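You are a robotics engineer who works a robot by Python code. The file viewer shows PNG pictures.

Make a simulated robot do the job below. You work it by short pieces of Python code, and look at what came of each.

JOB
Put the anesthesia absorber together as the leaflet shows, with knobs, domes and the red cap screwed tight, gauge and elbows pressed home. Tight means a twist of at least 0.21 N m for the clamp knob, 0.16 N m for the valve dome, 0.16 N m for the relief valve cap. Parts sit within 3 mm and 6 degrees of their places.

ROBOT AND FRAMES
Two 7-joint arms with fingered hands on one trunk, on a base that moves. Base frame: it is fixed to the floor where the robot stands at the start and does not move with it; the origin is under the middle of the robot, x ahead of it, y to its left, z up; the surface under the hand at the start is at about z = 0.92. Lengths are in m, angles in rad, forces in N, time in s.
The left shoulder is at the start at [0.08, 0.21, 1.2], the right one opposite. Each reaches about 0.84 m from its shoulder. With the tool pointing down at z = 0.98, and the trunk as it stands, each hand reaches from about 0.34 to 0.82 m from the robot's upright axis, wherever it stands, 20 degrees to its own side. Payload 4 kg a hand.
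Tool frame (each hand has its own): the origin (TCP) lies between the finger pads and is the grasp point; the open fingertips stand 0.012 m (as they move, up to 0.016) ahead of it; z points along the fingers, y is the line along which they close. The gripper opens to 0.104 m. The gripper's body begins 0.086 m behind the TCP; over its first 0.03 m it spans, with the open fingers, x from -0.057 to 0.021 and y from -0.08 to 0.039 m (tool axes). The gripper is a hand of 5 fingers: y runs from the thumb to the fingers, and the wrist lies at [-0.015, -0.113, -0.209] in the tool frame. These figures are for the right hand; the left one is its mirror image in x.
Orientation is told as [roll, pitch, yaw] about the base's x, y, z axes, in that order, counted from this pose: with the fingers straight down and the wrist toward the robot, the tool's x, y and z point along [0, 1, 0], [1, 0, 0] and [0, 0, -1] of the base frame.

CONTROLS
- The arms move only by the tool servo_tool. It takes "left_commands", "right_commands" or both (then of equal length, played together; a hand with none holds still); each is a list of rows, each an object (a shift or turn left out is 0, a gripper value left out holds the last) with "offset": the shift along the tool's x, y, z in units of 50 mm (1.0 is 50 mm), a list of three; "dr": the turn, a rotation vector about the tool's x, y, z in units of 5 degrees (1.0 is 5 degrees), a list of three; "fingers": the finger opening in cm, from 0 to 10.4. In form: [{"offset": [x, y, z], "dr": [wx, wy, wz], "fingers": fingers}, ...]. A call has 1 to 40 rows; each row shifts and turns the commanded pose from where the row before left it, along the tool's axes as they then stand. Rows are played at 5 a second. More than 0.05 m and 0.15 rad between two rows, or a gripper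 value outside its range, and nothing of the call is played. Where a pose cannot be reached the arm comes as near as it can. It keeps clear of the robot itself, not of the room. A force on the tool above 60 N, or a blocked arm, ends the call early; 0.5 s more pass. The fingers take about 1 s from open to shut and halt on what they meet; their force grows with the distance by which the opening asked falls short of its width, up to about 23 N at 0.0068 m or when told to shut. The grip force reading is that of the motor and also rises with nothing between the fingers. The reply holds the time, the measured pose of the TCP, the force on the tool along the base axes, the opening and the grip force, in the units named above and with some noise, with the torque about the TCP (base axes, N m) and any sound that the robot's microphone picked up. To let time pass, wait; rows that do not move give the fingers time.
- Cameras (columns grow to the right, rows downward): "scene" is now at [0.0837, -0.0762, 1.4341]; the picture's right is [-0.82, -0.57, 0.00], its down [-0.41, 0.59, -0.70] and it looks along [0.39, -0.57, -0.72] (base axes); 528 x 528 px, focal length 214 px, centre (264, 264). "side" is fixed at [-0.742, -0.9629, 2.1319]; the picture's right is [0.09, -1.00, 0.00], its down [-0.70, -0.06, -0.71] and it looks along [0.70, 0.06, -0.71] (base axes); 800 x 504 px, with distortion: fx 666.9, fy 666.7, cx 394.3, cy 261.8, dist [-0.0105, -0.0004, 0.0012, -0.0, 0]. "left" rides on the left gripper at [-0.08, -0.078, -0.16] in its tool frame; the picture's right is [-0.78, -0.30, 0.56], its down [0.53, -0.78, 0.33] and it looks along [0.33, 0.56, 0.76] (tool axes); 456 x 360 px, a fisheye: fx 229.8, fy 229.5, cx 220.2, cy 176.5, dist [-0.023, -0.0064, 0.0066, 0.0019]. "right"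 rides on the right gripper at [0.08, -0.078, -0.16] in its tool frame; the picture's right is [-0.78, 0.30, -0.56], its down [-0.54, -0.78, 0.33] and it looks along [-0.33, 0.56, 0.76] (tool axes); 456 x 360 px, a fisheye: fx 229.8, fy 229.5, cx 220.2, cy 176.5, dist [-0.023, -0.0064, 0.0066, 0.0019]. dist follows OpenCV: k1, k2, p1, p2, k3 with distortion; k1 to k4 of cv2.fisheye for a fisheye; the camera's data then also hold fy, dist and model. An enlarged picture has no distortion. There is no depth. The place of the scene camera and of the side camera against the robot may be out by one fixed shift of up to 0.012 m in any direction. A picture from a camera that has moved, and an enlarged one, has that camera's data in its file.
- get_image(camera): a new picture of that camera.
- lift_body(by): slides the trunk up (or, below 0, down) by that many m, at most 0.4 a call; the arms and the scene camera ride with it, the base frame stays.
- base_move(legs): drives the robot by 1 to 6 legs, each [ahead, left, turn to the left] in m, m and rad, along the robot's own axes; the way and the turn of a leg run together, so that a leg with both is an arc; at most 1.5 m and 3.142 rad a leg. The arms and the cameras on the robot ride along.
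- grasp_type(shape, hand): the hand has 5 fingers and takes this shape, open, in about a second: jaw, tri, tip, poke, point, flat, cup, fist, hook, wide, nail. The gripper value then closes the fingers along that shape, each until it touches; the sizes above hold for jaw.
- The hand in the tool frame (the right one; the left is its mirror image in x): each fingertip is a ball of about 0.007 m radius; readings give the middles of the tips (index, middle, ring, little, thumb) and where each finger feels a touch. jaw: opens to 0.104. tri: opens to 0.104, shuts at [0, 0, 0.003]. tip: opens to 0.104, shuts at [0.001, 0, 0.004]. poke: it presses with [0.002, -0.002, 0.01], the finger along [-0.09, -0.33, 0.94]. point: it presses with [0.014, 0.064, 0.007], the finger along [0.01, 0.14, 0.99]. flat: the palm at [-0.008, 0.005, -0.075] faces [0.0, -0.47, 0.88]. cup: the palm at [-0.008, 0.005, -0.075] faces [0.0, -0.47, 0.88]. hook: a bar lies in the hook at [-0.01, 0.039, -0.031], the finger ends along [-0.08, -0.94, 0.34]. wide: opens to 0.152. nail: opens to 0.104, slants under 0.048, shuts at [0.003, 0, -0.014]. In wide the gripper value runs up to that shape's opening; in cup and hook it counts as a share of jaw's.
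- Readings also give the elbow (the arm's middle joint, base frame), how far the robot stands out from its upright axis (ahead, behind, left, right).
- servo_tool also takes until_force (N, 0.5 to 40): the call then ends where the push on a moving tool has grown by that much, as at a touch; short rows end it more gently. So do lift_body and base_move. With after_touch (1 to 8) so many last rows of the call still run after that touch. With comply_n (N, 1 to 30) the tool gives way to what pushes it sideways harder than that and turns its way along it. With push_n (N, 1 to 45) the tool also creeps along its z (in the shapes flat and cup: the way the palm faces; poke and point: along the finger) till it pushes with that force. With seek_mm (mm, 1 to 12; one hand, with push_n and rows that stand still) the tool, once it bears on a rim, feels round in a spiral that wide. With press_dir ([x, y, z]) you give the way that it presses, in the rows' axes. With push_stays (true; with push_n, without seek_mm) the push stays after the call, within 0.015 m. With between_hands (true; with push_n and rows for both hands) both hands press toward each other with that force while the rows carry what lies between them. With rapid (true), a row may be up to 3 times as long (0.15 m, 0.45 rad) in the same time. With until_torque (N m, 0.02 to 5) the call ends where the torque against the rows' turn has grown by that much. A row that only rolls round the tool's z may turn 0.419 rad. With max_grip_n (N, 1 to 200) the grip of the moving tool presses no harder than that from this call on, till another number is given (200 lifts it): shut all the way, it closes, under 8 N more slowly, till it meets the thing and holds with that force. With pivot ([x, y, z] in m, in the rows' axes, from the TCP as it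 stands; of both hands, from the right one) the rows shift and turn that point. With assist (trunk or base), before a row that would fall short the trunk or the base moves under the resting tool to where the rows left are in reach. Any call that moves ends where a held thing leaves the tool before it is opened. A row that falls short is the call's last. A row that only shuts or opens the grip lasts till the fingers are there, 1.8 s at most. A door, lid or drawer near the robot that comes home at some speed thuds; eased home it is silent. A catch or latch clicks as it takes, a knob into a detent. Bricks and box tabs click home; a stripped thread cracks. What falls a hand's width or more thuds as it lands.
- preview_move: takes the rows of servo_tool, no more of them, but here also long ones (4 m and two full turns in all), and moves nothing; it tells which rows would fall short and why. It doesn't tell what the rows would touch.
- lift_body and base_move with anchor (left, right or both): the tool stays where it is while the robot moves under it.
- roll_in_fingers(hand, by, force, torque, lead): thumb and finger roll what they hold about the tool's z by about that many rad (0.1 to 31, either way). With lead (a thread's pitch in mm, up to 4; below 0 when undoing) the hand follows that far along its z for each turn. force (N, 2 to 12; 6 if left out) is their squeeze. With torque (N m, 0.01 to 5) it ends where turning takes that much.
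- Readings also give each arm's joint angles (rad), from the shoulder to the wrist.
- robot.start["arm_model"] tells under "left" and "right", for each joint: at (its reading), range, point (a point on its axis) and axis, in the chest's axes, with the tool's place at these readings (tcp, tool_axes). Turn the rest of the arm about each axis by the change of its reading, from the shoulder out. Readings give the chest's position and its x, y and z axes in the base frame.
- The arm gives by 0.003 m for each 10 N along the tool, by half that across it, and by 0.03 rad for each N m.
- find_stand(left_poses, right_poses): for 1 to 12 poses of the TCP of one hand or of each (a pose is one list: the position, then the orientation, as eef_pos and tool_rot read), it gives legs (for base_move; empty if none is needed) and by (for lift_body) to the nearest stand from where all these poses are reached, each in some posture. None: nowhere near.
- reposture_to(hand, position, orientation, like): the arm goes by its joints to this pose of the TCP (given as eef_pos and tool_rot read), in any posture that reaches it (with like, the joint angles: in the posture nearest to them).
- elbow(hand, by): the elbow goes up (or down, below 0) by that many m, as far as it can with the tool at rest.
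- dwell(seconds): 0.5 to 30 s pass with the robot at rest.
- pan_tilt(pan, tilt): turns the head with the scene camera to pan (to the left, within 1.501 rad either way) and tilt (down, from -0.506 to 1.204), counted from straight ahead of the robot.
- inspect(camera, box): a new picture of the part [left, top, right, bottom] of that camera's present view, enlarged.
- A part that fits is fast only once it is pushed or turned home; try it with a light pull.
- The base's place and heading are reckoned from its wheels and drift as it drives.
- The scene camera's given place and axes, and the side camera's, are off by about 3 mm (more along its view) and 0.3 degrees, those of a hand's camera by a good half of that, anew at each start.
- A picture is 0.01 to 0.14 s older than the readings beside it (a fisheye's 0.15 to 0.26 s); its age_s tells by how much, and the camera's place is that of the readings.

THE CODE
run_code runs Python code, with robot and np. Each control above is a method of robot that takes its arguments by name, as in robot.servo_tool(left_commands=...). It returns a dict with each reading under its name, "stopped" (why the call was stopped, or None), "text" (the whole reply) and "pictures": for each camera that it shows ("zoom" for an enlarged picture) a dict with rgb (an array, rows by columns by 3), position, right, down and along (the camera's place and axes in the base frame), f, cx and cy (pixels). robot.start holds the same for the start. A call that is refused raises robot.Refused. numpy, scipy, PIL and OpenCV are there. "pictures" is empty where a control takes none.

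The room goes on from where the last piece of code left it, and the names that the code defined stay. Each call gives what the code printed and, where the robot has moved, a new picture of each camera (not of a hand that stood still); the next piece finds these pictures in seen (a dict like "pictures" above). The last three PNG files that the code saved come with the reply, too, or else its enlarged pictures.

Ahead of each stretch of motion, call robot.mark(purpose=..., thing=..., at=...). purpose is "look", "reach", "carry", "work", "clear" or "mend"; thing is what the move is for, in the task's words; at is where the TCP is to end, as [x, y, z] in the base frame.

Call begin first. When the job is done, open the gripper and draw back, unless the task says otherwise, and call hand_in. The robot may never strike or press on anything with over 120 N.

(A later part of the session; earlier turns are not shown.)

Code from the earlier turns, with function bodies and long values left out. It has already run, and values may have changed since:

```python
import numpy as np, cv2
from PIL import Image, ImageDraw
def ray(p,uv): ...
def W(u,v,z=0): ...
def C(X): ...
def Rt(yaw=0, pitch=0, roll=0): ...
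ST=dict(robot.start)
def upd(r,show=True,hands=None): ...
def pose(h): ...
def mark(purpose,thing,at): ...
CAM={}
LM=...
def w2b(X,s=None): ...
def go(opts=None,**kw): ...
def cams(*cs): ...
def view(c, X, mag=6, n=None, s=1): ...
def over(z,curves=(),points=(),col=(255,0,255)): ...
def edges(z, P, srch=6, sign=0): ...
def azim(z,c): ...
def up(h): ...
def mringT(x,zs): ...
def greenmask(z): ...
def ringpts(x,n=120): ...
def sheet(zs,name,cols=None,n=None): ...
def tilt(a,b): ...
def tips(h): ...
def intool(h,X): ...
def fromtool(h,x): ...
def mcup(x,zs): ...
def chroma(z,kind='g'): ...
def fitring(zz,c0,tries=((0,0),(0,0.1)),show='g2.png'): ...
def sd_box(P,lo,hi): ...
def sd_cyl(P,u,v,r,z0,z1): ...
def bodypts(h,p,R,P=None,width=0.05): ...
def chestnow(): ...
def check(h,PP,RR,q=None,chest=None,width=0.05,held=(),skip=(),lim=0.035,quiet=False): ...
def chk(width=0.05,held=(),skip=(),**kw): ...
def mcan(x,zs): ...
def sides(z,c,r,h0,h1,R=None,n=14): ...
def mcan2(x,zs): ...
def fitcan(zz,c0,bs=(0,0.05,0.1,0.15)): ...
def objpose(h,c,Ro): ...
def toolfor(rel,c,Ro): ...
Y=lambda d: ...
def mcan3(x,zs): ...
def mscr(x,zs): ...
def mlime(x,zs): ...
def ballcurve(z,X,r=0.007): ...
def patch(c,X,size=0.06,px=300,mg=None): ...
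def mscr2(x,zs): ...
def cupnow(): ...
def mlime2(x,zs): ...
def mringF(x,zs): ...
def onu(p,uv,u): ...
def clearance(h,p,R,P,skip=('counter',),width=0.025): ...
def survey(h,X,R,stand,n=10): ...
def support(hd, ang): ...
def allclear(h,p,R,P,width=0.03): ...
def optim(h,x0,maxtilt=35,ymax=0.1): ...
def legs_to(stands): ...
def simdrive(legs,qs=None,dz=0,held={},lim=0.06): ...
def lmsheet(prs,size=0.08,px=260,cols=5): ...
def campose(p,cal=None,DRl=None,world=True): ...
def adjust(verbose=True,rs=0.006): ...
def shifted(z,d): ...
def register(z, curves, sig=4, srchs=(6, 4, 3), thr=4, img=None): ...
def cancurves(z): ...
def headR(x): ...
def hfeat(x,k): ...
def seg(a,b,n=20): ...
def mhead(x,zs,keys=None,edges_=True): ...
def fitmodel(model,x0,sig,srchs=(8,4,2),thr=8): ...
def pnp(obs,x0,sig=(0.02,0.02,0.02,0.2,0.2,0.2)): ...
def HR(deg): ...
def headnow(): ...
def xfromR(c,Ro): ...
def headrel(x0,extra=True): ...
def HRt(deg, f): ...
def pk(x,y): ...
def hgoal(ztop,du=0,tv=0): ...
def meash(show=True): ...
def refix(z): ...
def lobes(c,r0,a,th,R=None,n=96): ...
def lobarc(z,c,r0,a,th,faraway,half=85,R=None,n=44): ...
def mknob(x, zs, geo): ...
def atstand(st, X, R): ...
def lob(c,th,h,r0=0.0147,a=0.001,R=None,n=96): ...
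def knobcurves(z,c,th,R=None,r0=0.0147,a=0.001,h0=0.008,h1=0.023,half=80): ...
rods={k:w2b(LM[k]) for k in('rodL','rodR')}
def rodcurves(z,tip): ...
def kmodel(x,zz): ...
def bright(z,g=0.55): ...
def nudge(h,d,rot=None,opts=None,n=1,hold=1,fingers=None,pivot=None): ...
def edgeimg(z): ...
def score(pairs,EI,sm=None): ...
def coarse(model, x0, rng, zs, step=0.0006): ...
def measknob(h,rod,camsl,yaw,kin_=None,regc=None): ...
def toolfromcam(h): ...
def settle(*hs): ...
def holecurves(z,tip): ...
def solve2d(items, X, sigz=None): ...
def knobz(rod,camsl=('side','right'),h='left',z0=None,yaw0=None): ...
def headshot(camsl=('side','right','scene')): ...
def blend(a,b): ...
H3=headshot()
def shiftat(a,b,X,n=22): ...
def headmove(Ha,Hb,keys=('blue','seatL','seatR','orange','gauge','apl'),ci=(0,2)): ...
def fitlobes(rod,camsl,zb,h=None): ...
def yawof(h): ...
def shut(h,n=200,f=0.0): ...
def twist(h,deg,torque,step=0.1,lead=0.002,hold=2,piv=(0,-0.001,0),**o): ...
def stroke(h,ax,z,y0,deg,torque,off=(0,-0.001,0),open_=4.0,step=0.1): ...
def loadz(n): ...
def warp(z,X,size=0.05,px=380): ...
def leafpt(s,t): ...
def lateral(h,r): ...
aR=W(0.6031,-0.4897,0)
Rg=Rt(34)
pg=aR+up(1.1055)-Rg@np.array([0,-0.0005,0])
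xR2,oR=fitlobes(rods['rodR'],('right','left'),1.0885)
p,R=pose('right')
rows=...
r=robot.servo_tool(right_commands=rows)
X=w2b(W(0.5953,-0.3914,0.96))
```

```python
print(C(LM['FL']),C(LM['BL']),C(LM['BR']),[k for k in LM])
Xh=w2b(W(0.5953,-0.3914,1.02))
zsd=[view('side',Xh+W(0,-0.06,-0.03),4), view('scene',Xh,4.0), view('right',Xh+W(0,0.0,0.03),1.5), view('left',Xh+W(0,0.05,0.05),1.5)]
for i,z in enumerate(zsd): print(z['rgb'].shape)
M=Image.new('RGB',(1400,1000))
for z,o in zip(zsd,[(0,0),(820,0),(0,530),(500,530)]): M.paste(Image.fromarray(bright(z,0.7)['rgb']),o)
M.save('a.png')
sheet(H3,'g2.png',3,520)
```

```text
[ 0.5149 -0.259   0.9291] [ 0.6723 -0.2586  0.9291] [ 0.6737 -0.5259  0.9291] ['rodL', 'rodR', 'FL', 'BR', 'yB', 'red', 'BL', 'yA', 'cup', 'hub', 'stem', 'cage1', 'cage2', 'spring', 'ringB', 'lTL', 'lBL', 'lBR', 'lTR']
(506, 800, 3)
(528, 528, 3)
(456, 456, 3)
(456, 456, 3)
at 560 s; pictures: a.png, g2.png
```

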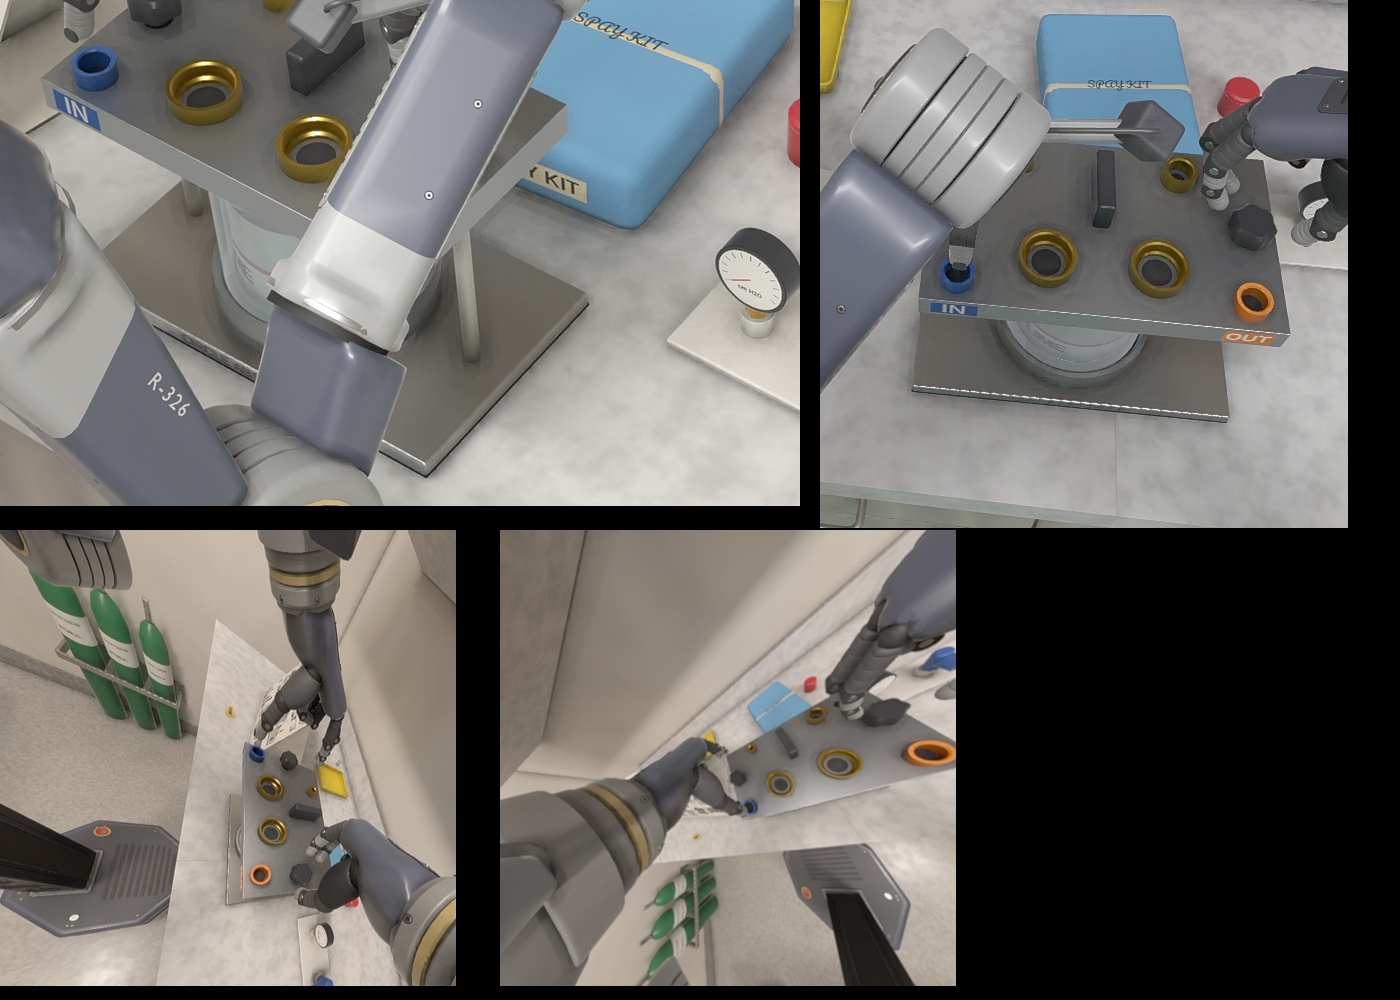

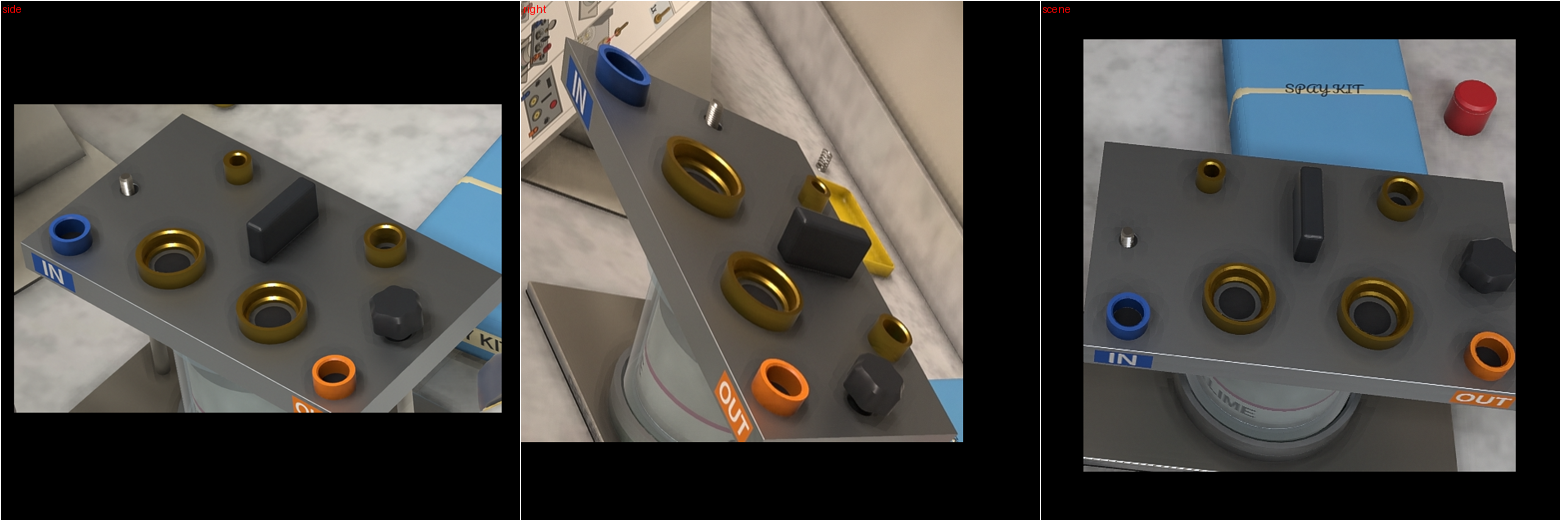

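```python
def lineplane(z,A,B,srch=7):
    P=seg(A,B,60); 
    for s in (srch,3):
        e,nn,g=edges(z,P,s); ok=g>5
        if ok.sum()<12: return None
        pts=e[ok]; best=None; rng=np.random.default_rng(0)
        for it in range(200):
            i,j=rng.choice(len(pts),2,replace=False); d=pts[j]-pts[i]
            if np.linalg.norm(d)<15: continue
            n=np.array([d[1],-d[0]])/np.linalg.norm(d); inl=np.abs((pts-pts[i])@n)<0.5
            if best is None or inl.sum()>best.sum(): best=inl
        break
    D=ray(z,pts[best]); n=np.linalg.svd(D)[2][-1]; L=np.linalg.norm(pts[best][0]-pts[best][-1])
    return n,best.sum(),L,pts[best]
def implied(z,A,B,name):
    o=lineplane(z,A,B)
    if o is None: print(name,'none'); return []
    n=C(o[0]); d0=C(B-A); d0/=np.linalg.norm(d0); alongu=abs(d0[0])>0.7
    if alongu: yaw=np.degrees(np.arctan(-n[0]/n[1])); sens=n[2]/n[1]     # yaw = this + sens*b
    else: yaw=np.degrees(np.arctan(n[1]/n[0])); sens=n[2]/n[0]          # yaw = this + sens*a
    print('%-6s %-10s n=%d len=%d yaw %.2f  sens %.2f'%(z['cam'],name,o[1],o[2],yaw,sens)); return o[3]
x3=np.r_[W(0.6014,-0.3827,1.0903),np.radians([1.3,0.3,1.6])]
def hcorn(x,i,dz=0): return x[:3]+headR(x)@np.array([(-0.1303,-0.0753,dz),(0.1303,-0.0753,dz),(0.1303,0.0753,dz),(-0.1303,0.0753,dz)][i])
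FLb=w2b(LM['FL']);BLb=w2b(LM['BL']);BRb=w2b(LM['BR']);FRb=FLb+BRb-BLb
def lerp(a,b,t): return a+(b-a)*t
outs=[]
for z in H3:
    zb=bright(z); pts=[]
    for nm,(i,j) in {'h-front':(0,1),'h-right':(1,2),'h-back':(3,2),'h-left':(0,3)}.items():
        a,b=hcorn(x3,i),hcorn(x3,j); pts+=list(implied(zb,lerp(a,b,0.04),lerp(a,b,0.96),nm))
    for nm,(a,b) in {'b-front':(FLb,FRb),'b-right':(FRb,BRb),'b-left':(FLb,BLb)}.items():
        try: pts+=list(implied(zb,lerp(a,b,0.04),lerp(a,b,0.96),nm))
        except Exception as e: pass
    im=zb['rgb'].copy()
    for p_ in pts: cv2.circle(im,(int(p_[0]),int(p_[1])),1,(255,0,255),-1)
    zb['rgb']=im; outs.append(zb)
sheet(outs,'g2.png',3,520)
print('now')
xn=np.r_[W(0.6012,-0.3817,1.089),np.radians([0.3,0.3,1.9])]
for z in zsd[:2]:
    zb=bright(z)
    for nm,(i,j) in {'h-front':(0,1),'h-right':(1,2),'h-back':(3,2),'h-left':(0,3)}.items():
        a,b=hcorn(xn,i),hcorn(xn,j)
        try: implied(zb,lerp(a,b,0.04),lerp(a,b,0.96),nm)
        except Exception as e: pass
    for nm,(a,b) in {'b-front':(FLb,FRb),'b-right':(FRb,BRb),'b-left':(FLb,BLb)}.items():
        try: implied(zb,lerp(a,b,0.04),lerp(a,b,0.96),nm)
        except Exception as e: pass
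```

```text
side   h-front    n=50 len=321 yaw 0.74  sens 0.67
side   h-right    n=53 len=173 yaw 1.70  sens 0.65
side   h-back     n=60 len=331 yaw 0.55  sens 0.81
side   h-left     n=54 len=192 yaw 1.70  sens 0.91
b-front none
b-right none
side   b-left     n=30 len=105 yaw 1.79  sens 0.79
right  h-front    n=43 len=350 yaw 0.69  sens 0.77
right  h-right    n=60 len=179 yaw -0.29  sens 0.76
right  h-back     n=42 len=307 yaw -0.37  sens 1.54
right  h-left     n=46 len=234 yaw 1.63  sens 2.19
right  b-front    n=9 len=120 yaw 1.80  sens 0.39
b-right none
right  b-left     n=36 len=127 yaw 1.66  sens 1.16
scene  h-front    n=58 len=416 yaw 1.05  sens 0.50
scene  h-right    n=27 len=93 yaw -5.00  sens -0.34
scene  h-back     n=60 len=369 yaw 0.68  sens 0.77
scene  h-left     n=34 len=167 yaw 1.67  sens 0.06
scene  b-front    n=19 len=133 yaw 7.81  sens 0.37
scene  b-right    n=22 len=85 yaw 2.08  sens -0.33
scene  b-left     n=38 len=113 yaw 7.92  sens -0.00
now
side   h-front    n=45 len=288 yaw 1.93  sens 0.68
side   h-right    n=37 len=199 yaw 2.31  sens 0.65
side   h-back     n=7 len=169 yaw 3.20  sens 0.84
side   h-left     n=27 len=98 yaw 2.04  sens 0.90
side   b-front    n=25 len=305 yaw 2.26  sens 0.59
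side   b-right    n=54 len=209 yaw 2.26  sens 0.55
side   b-left     n=31 len=108 yaw 2.28  sens 0.78
scene  h-front    n=59 len=345 yaw 2.00  sens 0.49
scene  h-right    n=52 len=163 yaw 2.17  sens -0.41
scene  h-back     n=15 len=290 yaw 1.87  sens 0.76
scene  h-left     n=12 len=123 yaw 1.88  sens 0.06
scene  b-front    n=51 len=292 yaw 2.27  sens 0.37
scene  b-right    n=27 len=70 yaw 2.43  sens -0.33
scene  b-left     n=21 len=126 yaw 1.94  sens 0.05
at 560 s; pictures: g2.png
```

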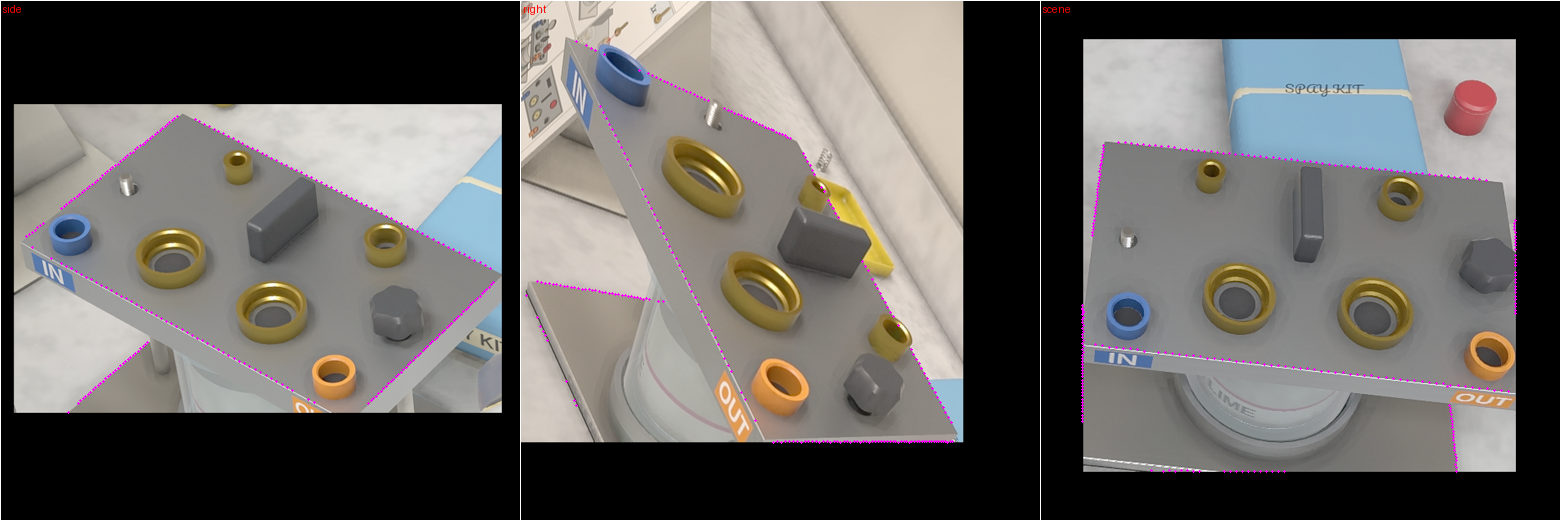

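```python
def meanpose(h):
    settle(h); return pose(h)
xL,oL=fitlobes(rods['rodL'],('left','side','right'),1.0905); 
aL=np.r_[xL[:2],0]; gy=np.degrees(xL[3])
Rg=Rt(gy-60+3); pg=aL+up(1.1070)-Rg@np.array([0,-0.001,0])
chk(left=[(pg+up(0.022),Rg),(pg,Rg)],width=0.042,skip=('rodL','head','canister'))
mark('mend','clamp knob',pg)
upd(robot.grasp_type(shape='tip',hand='left'),show=False); settle('left')
go(left=[(pg+up(0.026),Rg),(pg,Rg)],fingers=4.0,v=0.02,w=0.14,rad=0.012,hold=1); settle('left')
xL2,oL=fitlobes(rods['rodL'],('left',),1.0905)
print(intool('left',xL2[:3]),intool('left',xL[:3]),ST['left_fingertips'])
sheet(oL,'g2.png',1,480)
```

```text
knob [ 0.5962 -0.2737  1.0898] groove yaw -46.0 [(210, -46), (207, -47), (205, -49), (202, -38), (194, -36)]
left rows 19 ikerr 0.0000 q_end [ 0.03  0.67 -0.37  1.35  0.92 -1.84 -1.25] elbow [ 0.384 -0.08   1.183] q6min -1.87 {}
t=570.8 stopped=None
 left uvz=[ 0.5953 -0.2734  1.1059] rpy=[  -0.2   -0.1 -102.9] w=0.0391 gf=0.1 F=[0.3, 0.1, -1.1] T=[0.0, -0.01, 0.01] q=[ 0.03  0.65 -0.36  1.36  0.9  -1.84 -1.25] el=[ 0.378 -0.082  1.181]
 | left joints allow a turn about the tool's z of: [2.094, -4.712]
   left err uvz mm [-0.7  1.3 -1.1] deg [-0.02  0.18  0.12]
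knob [ 0.5958 -0.2744  1.0904] groove yaw -60.8 [(40, -61), (35, -51), (34, -6), (34, -42), (33, -49)]
[0.     0.0002 0.0149] [ 0.0003 -0.0006  0.0155] [[-0.0004, 0.027, 0.004], [0.0087, -0.0044, -0.0477], [0.0249, -0.0071, -0.0542], [0.0356, -0.0084, -0.0602], [-0.0003, -0.0281, 0.0026]]
at 571 s; pictures: scene, left, side, g2.png
```

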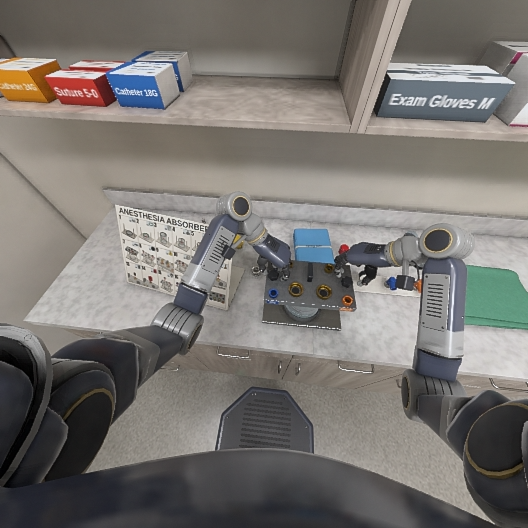

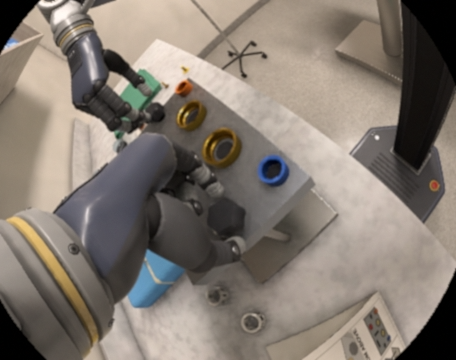

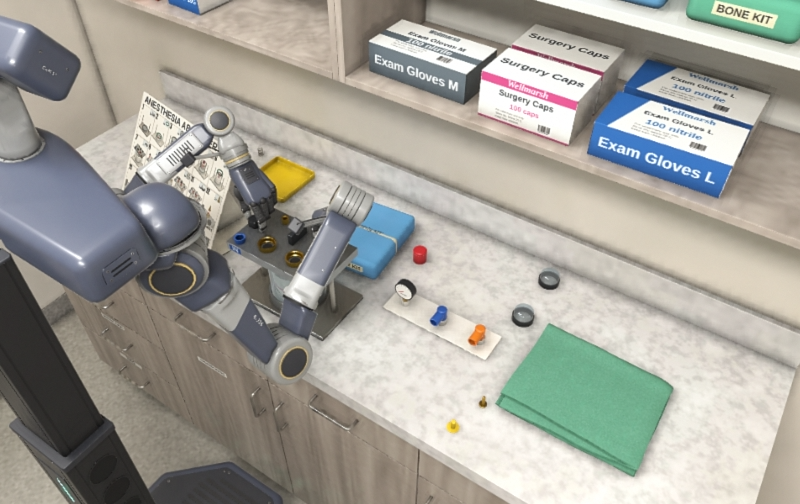

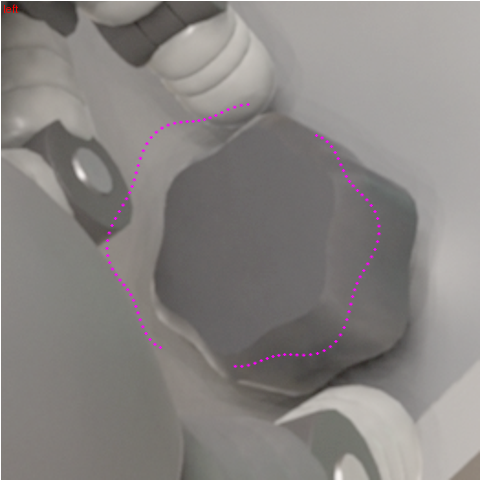

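```python
cams(); settle(); T=tips('left'); print(C(pose('left')[0]))
zz=[over(bright(patch(c,np.r_[aL[:2],1.104],0.085,520)),knobcurves(patch(c,np.r_[aL[:2],1.104],0.085,520),xL[:3],xL[3],half=88,h1=0.0225,r0=0.0145),points=[T[0],T[4]]) for c in ('left','scene','side','right')]
sheet(zz,'g2.png',2,520)
r=robot.dwell(seconds=0.5) if False else None
print(CAM['left']['position'],CAM['left']['along'],pose('left')[1]@np.array([0.33,0.56,0.76]))
```

```text
[ 0.5959 -0.2742  1.1053]
[ 0.3792 -0.4193  1.2655] [-0.1275 -0.6328 -0.7638] [-0.1337 -0.6356 -0.7604]
at 571 s; pictures: g2.png
```

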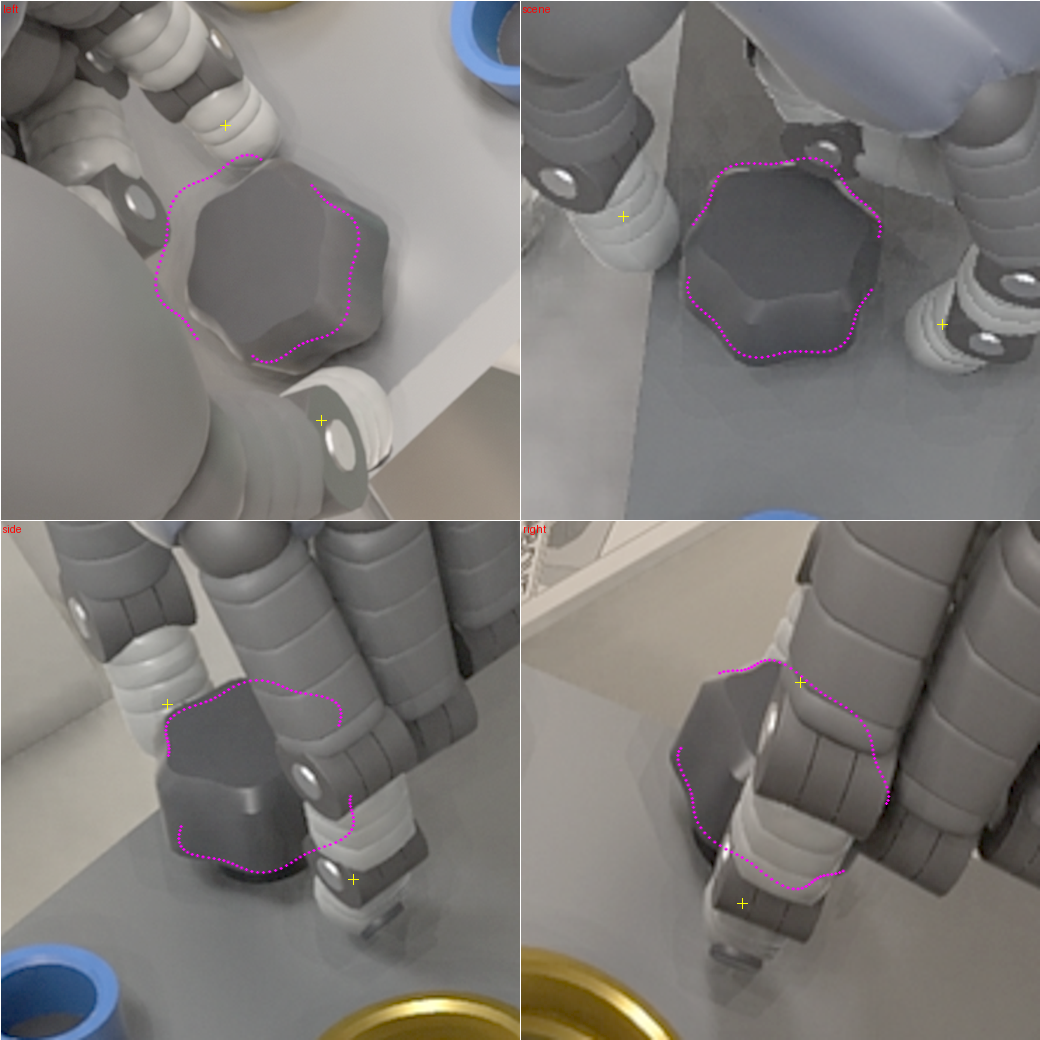

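```python
upd(robot.dwell(seconds=0.5),hands=['left'])
xL2,oL=fitlobes(rods['rodL'],('left','scene'),1.0905)
print(intool('left',xL2[:3]),intool('left',xL[:3]))
sheet(oL,'g2.png',2,480)
```

```text
t=571.3 stopped=None
 left uvz=[ 0.5955 -0.2734  1.1062] rpy=[  -0.2    0.1 -102.9] w=0.0391 gf=0.0 F=[0.3, -0.4, -0.4] T=[-0.02, 0.04, 0.0] q=[ 0.03  0.65 -0.36  1.36  0.9  -1.84 -1.25] el=[ 0.378 -0.082  1.181]
 | left_mean force: [0.39, -0.06, 0.13]
 | right_mean force: [-0.11, -0.09, -0.31]
knob [ 0.5955 -0.2741  1.0904] groove yaw -42.9 [(111, -43), (96, -47), (93, -53), (87, -38), (82, -60)]
[0.0002 0.0007 0.0158] [0.0008 0.0001 0.0164]
at 571 s; pictures: scene, side, g2.png
```

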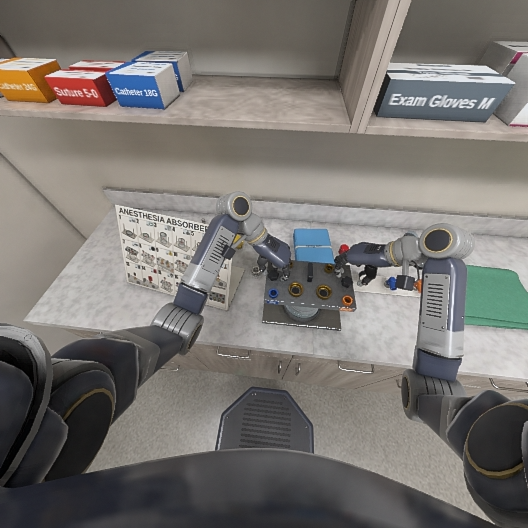

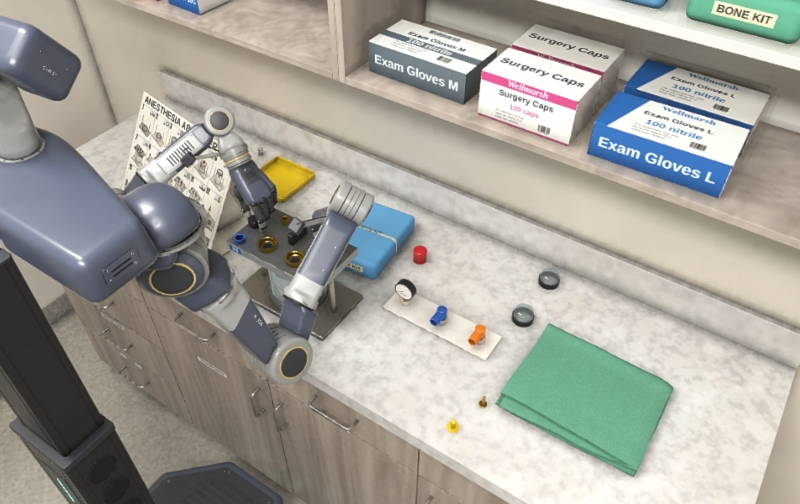

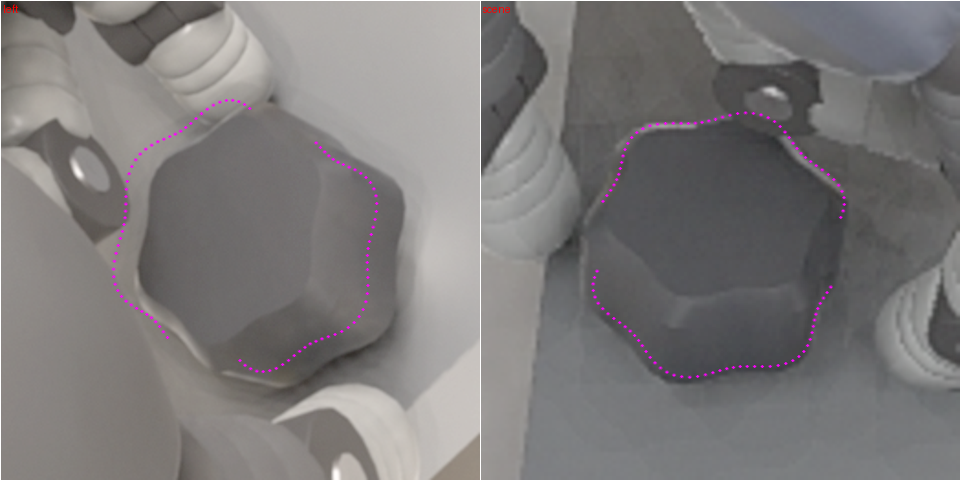

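```python
def knobin(h,guess,zb,yaw):
    z=bright(patch(h,np.r_[guess[:2],zb+0.014],0.06,480))
    def model(x): return [(z,P) for P in knobcurves(z,[x[0],x[1],zb],x[3],half=88,h1=0.0225,r0=0.0145)]
    x0=coarse(model,np.r_[guess[:2],0,np.radians(yaw)],(0.007,0.007,0),[z],step=0.0007)
    x,q=fitmodel(model,x0,[0.002,0.002,0.001,0.15],srchs=(6,3),thr=4)
    X=np.r_[x[:2],zb]; print(h,'knob',C(X),'in tool',intool(h,X),'groove %.1f'%np.degrees(x[3]),q)
    return X,np.degrees(x[3]),over(z,model(x) and [P for _,P in model(x)])
settle('left')
X,gy,o=knobin('left',aL,1.0895,-45)
T=tips('left')
def balls(z,Ts,r=0.0075):
    out=[]
    for t in Ts:
        d=t-np.array(z['position']); d/=np.linalg.norm(d); a=np.cross(d,[0,0,1]); a/=np.linalg.norm(a); b=np.cross(d,a); th=np.linspace(0,2*np.pi,40); out.append(t+r*(np.outer(np.cos(th),a)+np.outer(np.sin(th),b)))
    return out
cams()
zz=[bright(patch(c,np.r_[aL[:2],1.104],0.085,480)) for c in ('left','scene','side','right')]
sheet([o]+[over(z,balls(z,[T[0],T[4]])) for z in zz],'g2.png',3,480)
```

```text
left knob [ 0.593  -0.2712  1.0895] in tool [-0.0034 -0.0022  0.016 ] groove -41.7 (77, 0.52)
at 571 s; pictures: g2.png
```

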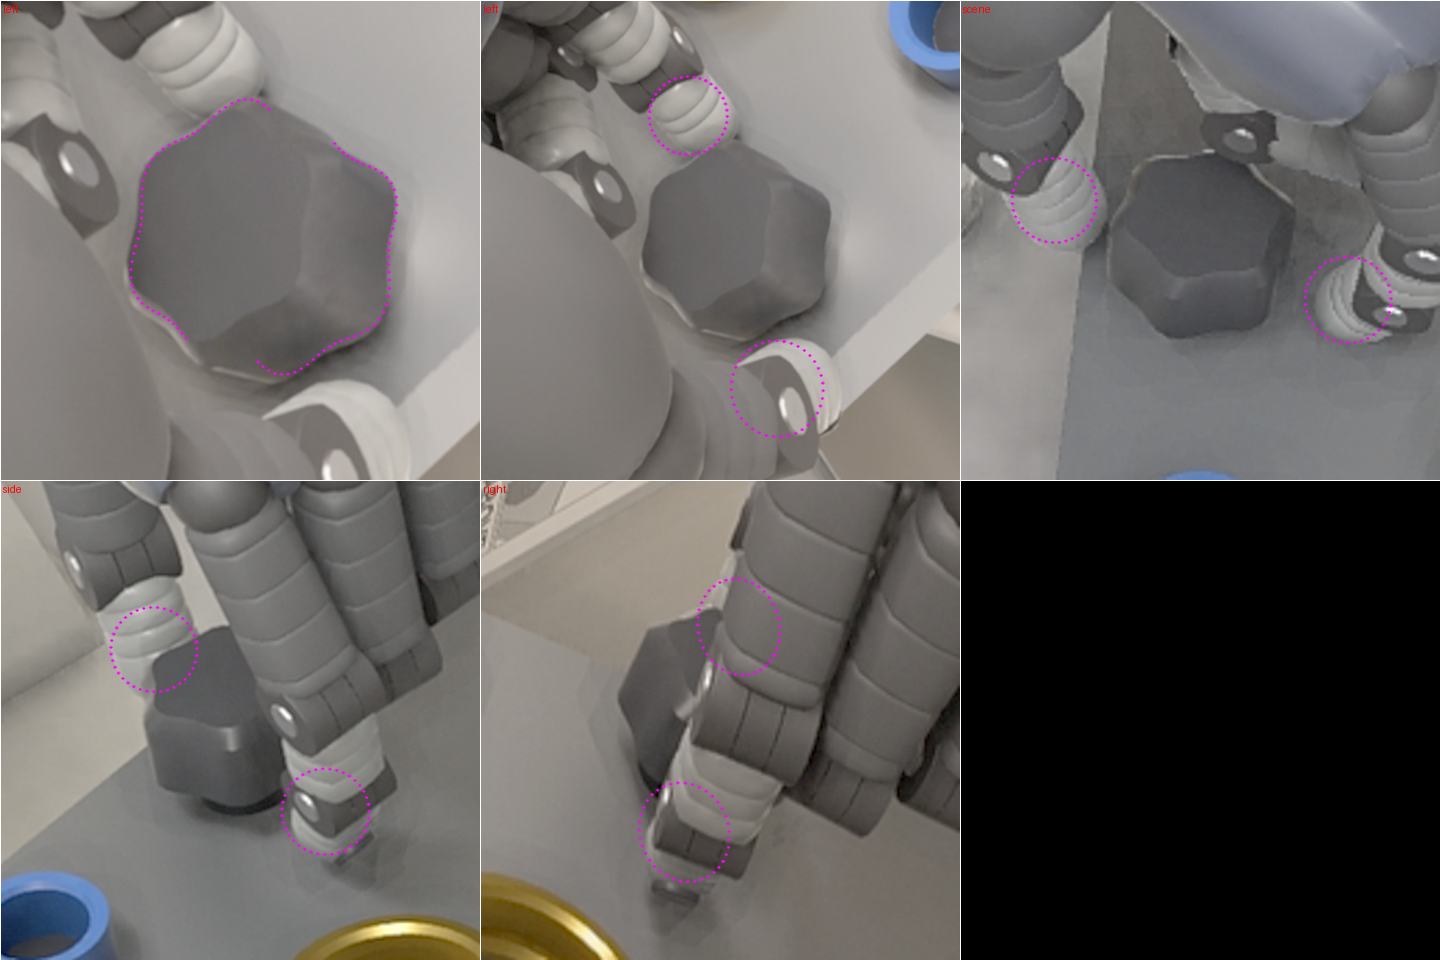

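```python
Z=[{'offset':[0,0,0]}]
r=robot.servo_tool(left_commands=[{'offset':[-0.044,-0.02,0]},{'fingers':0.0}]+Z*3,max_grip_n=10); upd(r,hands=['left']); print(ST['left_fingertips'],lateral('left',r))
settle('left'); X,gy,o=knobin('left',aL,1.0895,-43); sheet([o],'g2.png',1,480)
```

```text
t=573.4 stopped=None
 left uvz=[ 0.5939 -0.2736  1.1051] rpy=[  -0.2    0.1 -102.9] w=0.0265 gf=6.5 F=[-1.8, 1.2, -0.3] T=[-0.02, -0.03, -0.02] q=[ 0.04  0.65 -0.36  1.37  0.9  -1.85 -1.25] el=[ 0.376 -0.081  1.179]
 | left_mean force: [-0.68, 0.73, -0.06]
 | left_touch: [[0.0012, 0.0158, 0.004], -, -, -, [0.0006, -0.0161, 0.0031]]
 | right_mean force: [0.1, 0.04, 0.02]
 | left joints allow a turn about the tool's z of: [2.094, -4.712]
[[-0.0002, 0.0208, 0.0037], [0.0082, -0.0033, -0.0573], [0.025, -0.0059, -0.0642], [0.0365, -0.0072, -0.0689], [0.0006, -0.0225, 0.0023]] [-0.9939 -0.0843  0.0631]
left knob [ 0.5924 -0.2725  1.0895] in tool [-0.0001 -0.0006  0.0162] groove -43.7 (79, 0.65)
at 573 s; pictures: scene, left, side, g2.png
```

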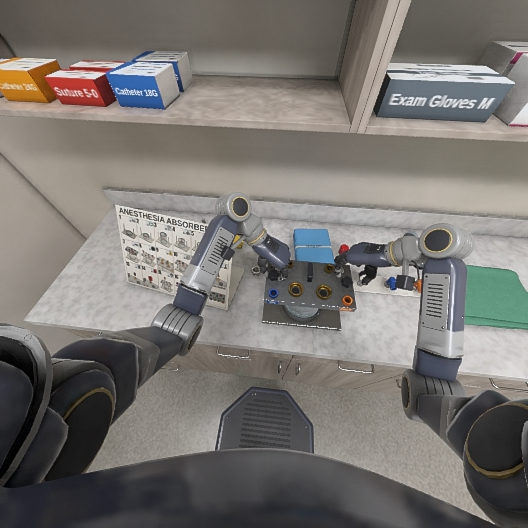

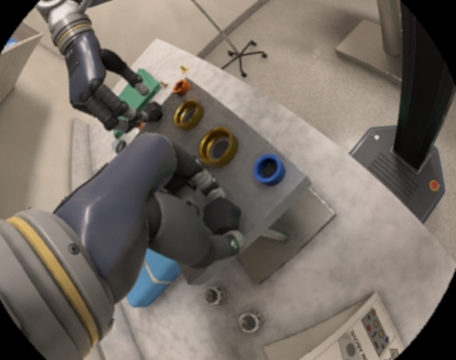

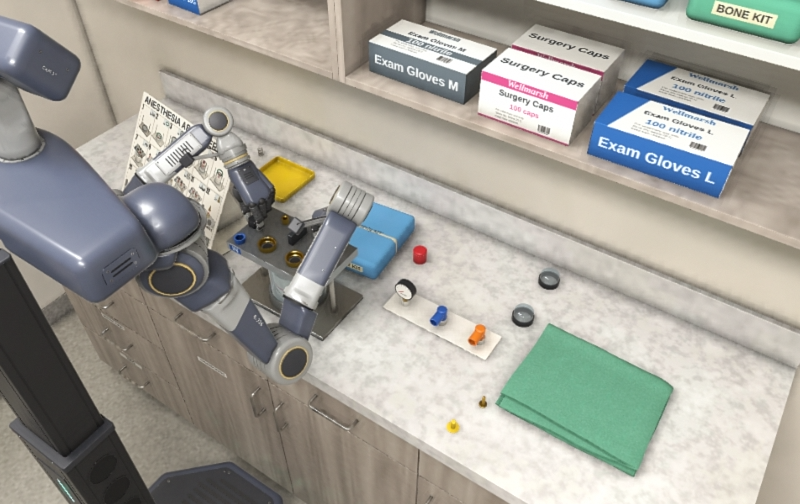

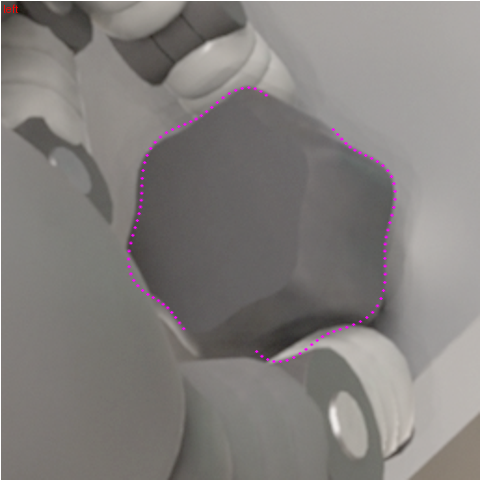

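```python
def turn(h,total,torque=None,seg_=35,first=16,step=0.08,lead=0.00125,piv=(0,-0.0008,0),F0=None,kk=2800,wmin=0.021,grip=None,verbose=True):
    done=0; F=np.zeros(3) if F0 is None else np.array(F0); sg=np.sign(total); r=None
    while abs(total-done)>1:
        deg=sg*min(first if done==0 else seg_,abs(total-done)); p,R=pose(h); n=int(np.ceil(np.radians(abs(deg))/step)); a=np.radians(deg)/n; dz=R.T@up(-1.0)
        c=np.clip(np.r_[F[:2],0]/kk,-0.003,0.003); c[2]=np.clip(F[2]/6000,-0.001,0.001)
        rows=[{'offset':[float(x) for x in (dz*lead*a/2/np.pi+(c/2 if i<2 else 0))/0.05],'dr':[float(x) for x in dz*a/np.radians(5)]} for i in range(n)]+Z*2
        kw={}
        if grip: kw['max_grip_n']=grip
        if torque:
            t0=ST[h+'_wrist_torque'][2]*sg; kw['until_torque']=float(max(0.03,torque-t0))
        y0=yawof(h); r=robot.servo_tool(**{h+'_commands':rows},pivot=[float(x) for x in piv],**kw); upd(r,show=False); done+=deg
        F=pose(h)[1].T@np.array(r.get(h+'_mean force',r[h+'_wrist_force']) if not r['stopped'] else r[h+'_wrist_force'])
        tp=np.array(r[h+'_fingertips'])
        print('yaw %.1f Tz %.2f F'%(yawof(h),r[h+'_wrist_torque'][2]),F.round(1),'w',r[h+'_gripper_width'],'gf',r[h+'_gripper_force'],'tips',tp[0].round(4),tp[4].round(4),r['stopped'])
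        if r['stopped'] or r[h+'_gripper_width']<wmin or abs(tp[0,0]-tp[4,0])>0.012 and r[h+'_shape']=='tip': break
    return r,F
r=robot.servo_tool(left_commands=[{'offset':[-0.006,0,0],'fingers':0.0}]+Z*3,max_grip_n=200); upd(r,hands=['left']); F=lateral('left',r); print(F)
r,F=turn('left',-14,F0=F,step=0.05)
settle('left'); X,gy,o=knobin('left',aL,1.0895,-38); sheet([o],'g2.png',1,480)
```

```text
t=574.7 stopped=None
 left uvz=[ 0.5917 -0.2726  1.1056] rpy=[  -0.2   -0.1 -102.9] w=0.0231 gf=22.6 F=[-3.1, 2.0, -0.7] T=[0.01, 0.03, -0.04] q=[ 0.04  0.65 -0.36  1.37  0.9  -1.85 -1.25] el=[ 0.378 -0.081  1.179]
 | left_mean force: [-1.76, 1.57, -0.04]
 | left_touch: [[0.0008, 0.0148, 0.0042], -, -, -, [0.001, -0.0157, 0.0037]]
 | right_mean force: [-0.15, -0.24, -0.11]
 | left joints allow a turn about the tool's z of: [2.094, -4.712]
[-2.3583  0.0184  0.0471]
yaw -88.8 Tz -0.02 F [-3.6 -1.2  0.1] w 0.0254 gf 22.6 tips [-0.0057  0.0178  0.0038] [ 0.001  -0.0196  0.0025] None
left knob [ 0.5925 -0.274   1.0895] in tool [-0.0014  0.0004  0.0152] groove -40.5 (91, 0.49)
at 577 s; pictures: scene, left, side, g2.png
```

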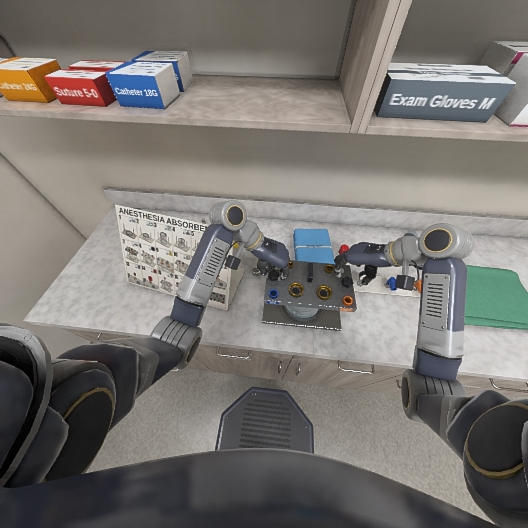

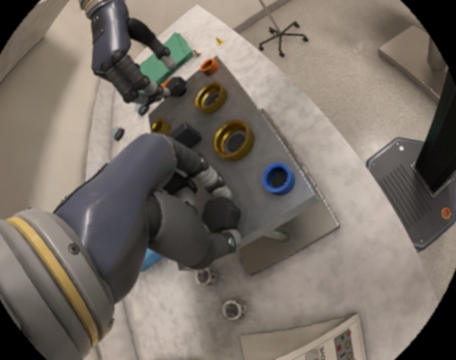

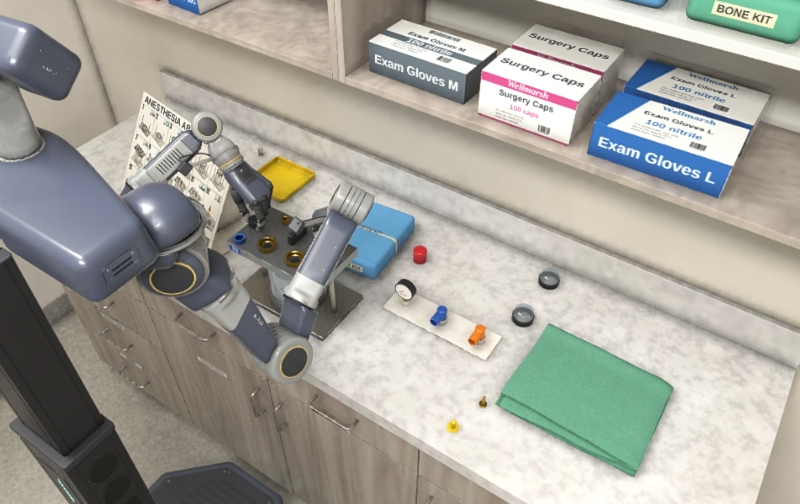

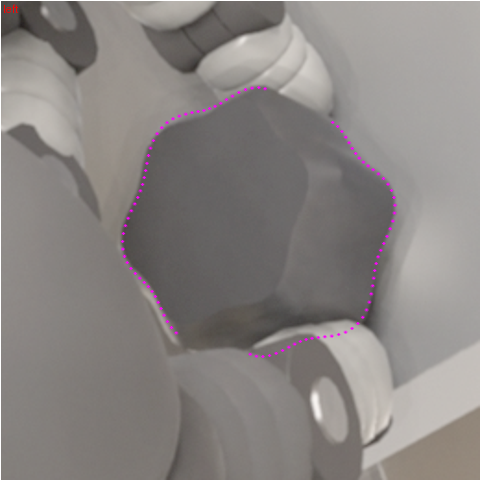

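```python
r,F=turn('left',-10,F0=[0,0,0],step=0.05,wmin=0.0); print(r.get('left_touch'))
settle('left'); X,gy,o=knobin('left',aL,1.0895,-38); sheet([o],'g2.png',1,480)
```

```text
yaw -79.2 Tz -0.22 F [-3.  -0.1  0.2] w 0.0231 gf 22.5 tips [-0.0012  0.0182  0.0042] [-0.0023 -0.0199  0.0031] None
[[0.0, 0.0149, 0.0047], None, None, None, [-0.0011, -0.015, 0.0036]]
left knob [ 0.5928 -0.277   1.0895] in tool [-0.0005  0.003   0.0164] groove -35.8 (66, 0.54)
at 578 s; pictures: scene, left, side, g2.png
```

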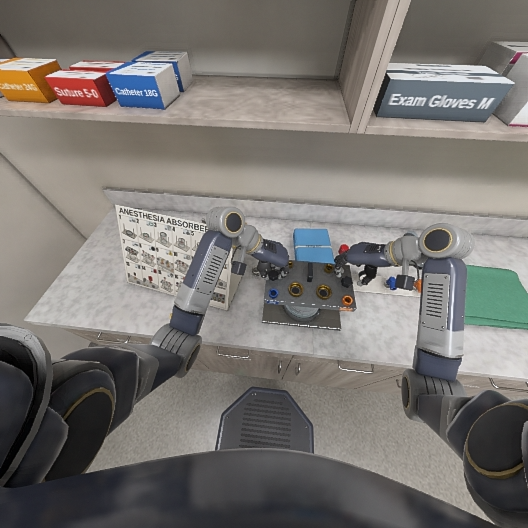

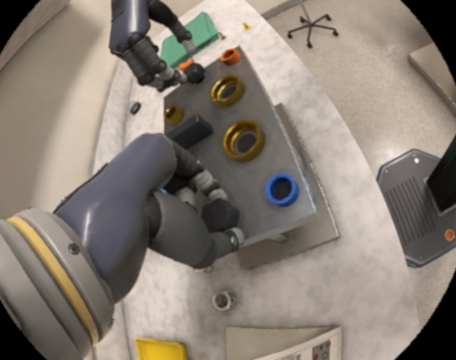

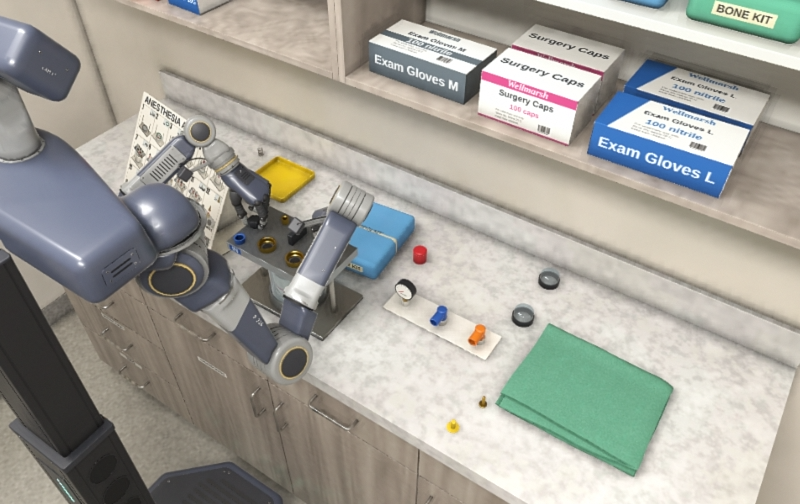

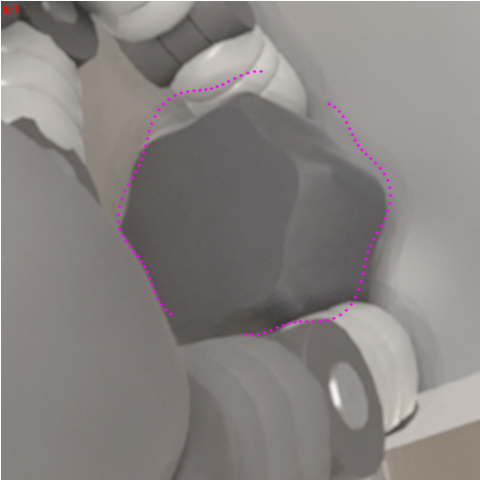

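```python
r,F=turn('left',-115,F0=F,step=0.06,first=25,seg_=30,piv=(-0.0005,-0.0008,0))
settle('left'); X,gy,o=knobin('left',aL,1.090,yawof('left')-5); sheet([o],'g2.png',1,480)
```

```text
yaw -54.2 Tz -0.12 F [-3.1  1.6 -0.1] w 0.0229 gf 22.4 tips [-0.0012  0.0182  0.0042] [-0.0004 -0.0189  0.0025] None
yaw -24.2 Tz -0.14 F [-3.5  2.6  0.2] w 0.0228 gf 23.0 tips [-0.0012  0.0182  0.0042] [-0.0023 -0.0192  0.0033] None
yaw 5.8 Tz -0.12 F [-4.4  3.9  0.1] w 0.0228 gf 23.0 tips [-0.0014  0.0199  0.005 ] [-0.0027 -0.0193  0.0035] None
yaw 35.9 Tz -0.13 F [-5.2  4.  -0.3] w 0.0227 gf 23.1 tips [-0.0014  0.0199  0.005 ] [-0.0027 -0.0177  0.0014] None
left knob [ 0.6    -0.2733  1.09  ] in tool [-0.0002  0.0042  0.0153] groove 31.1 (76, 0.52)
at 587 s; pictures: scene, left, side, g2.png
```

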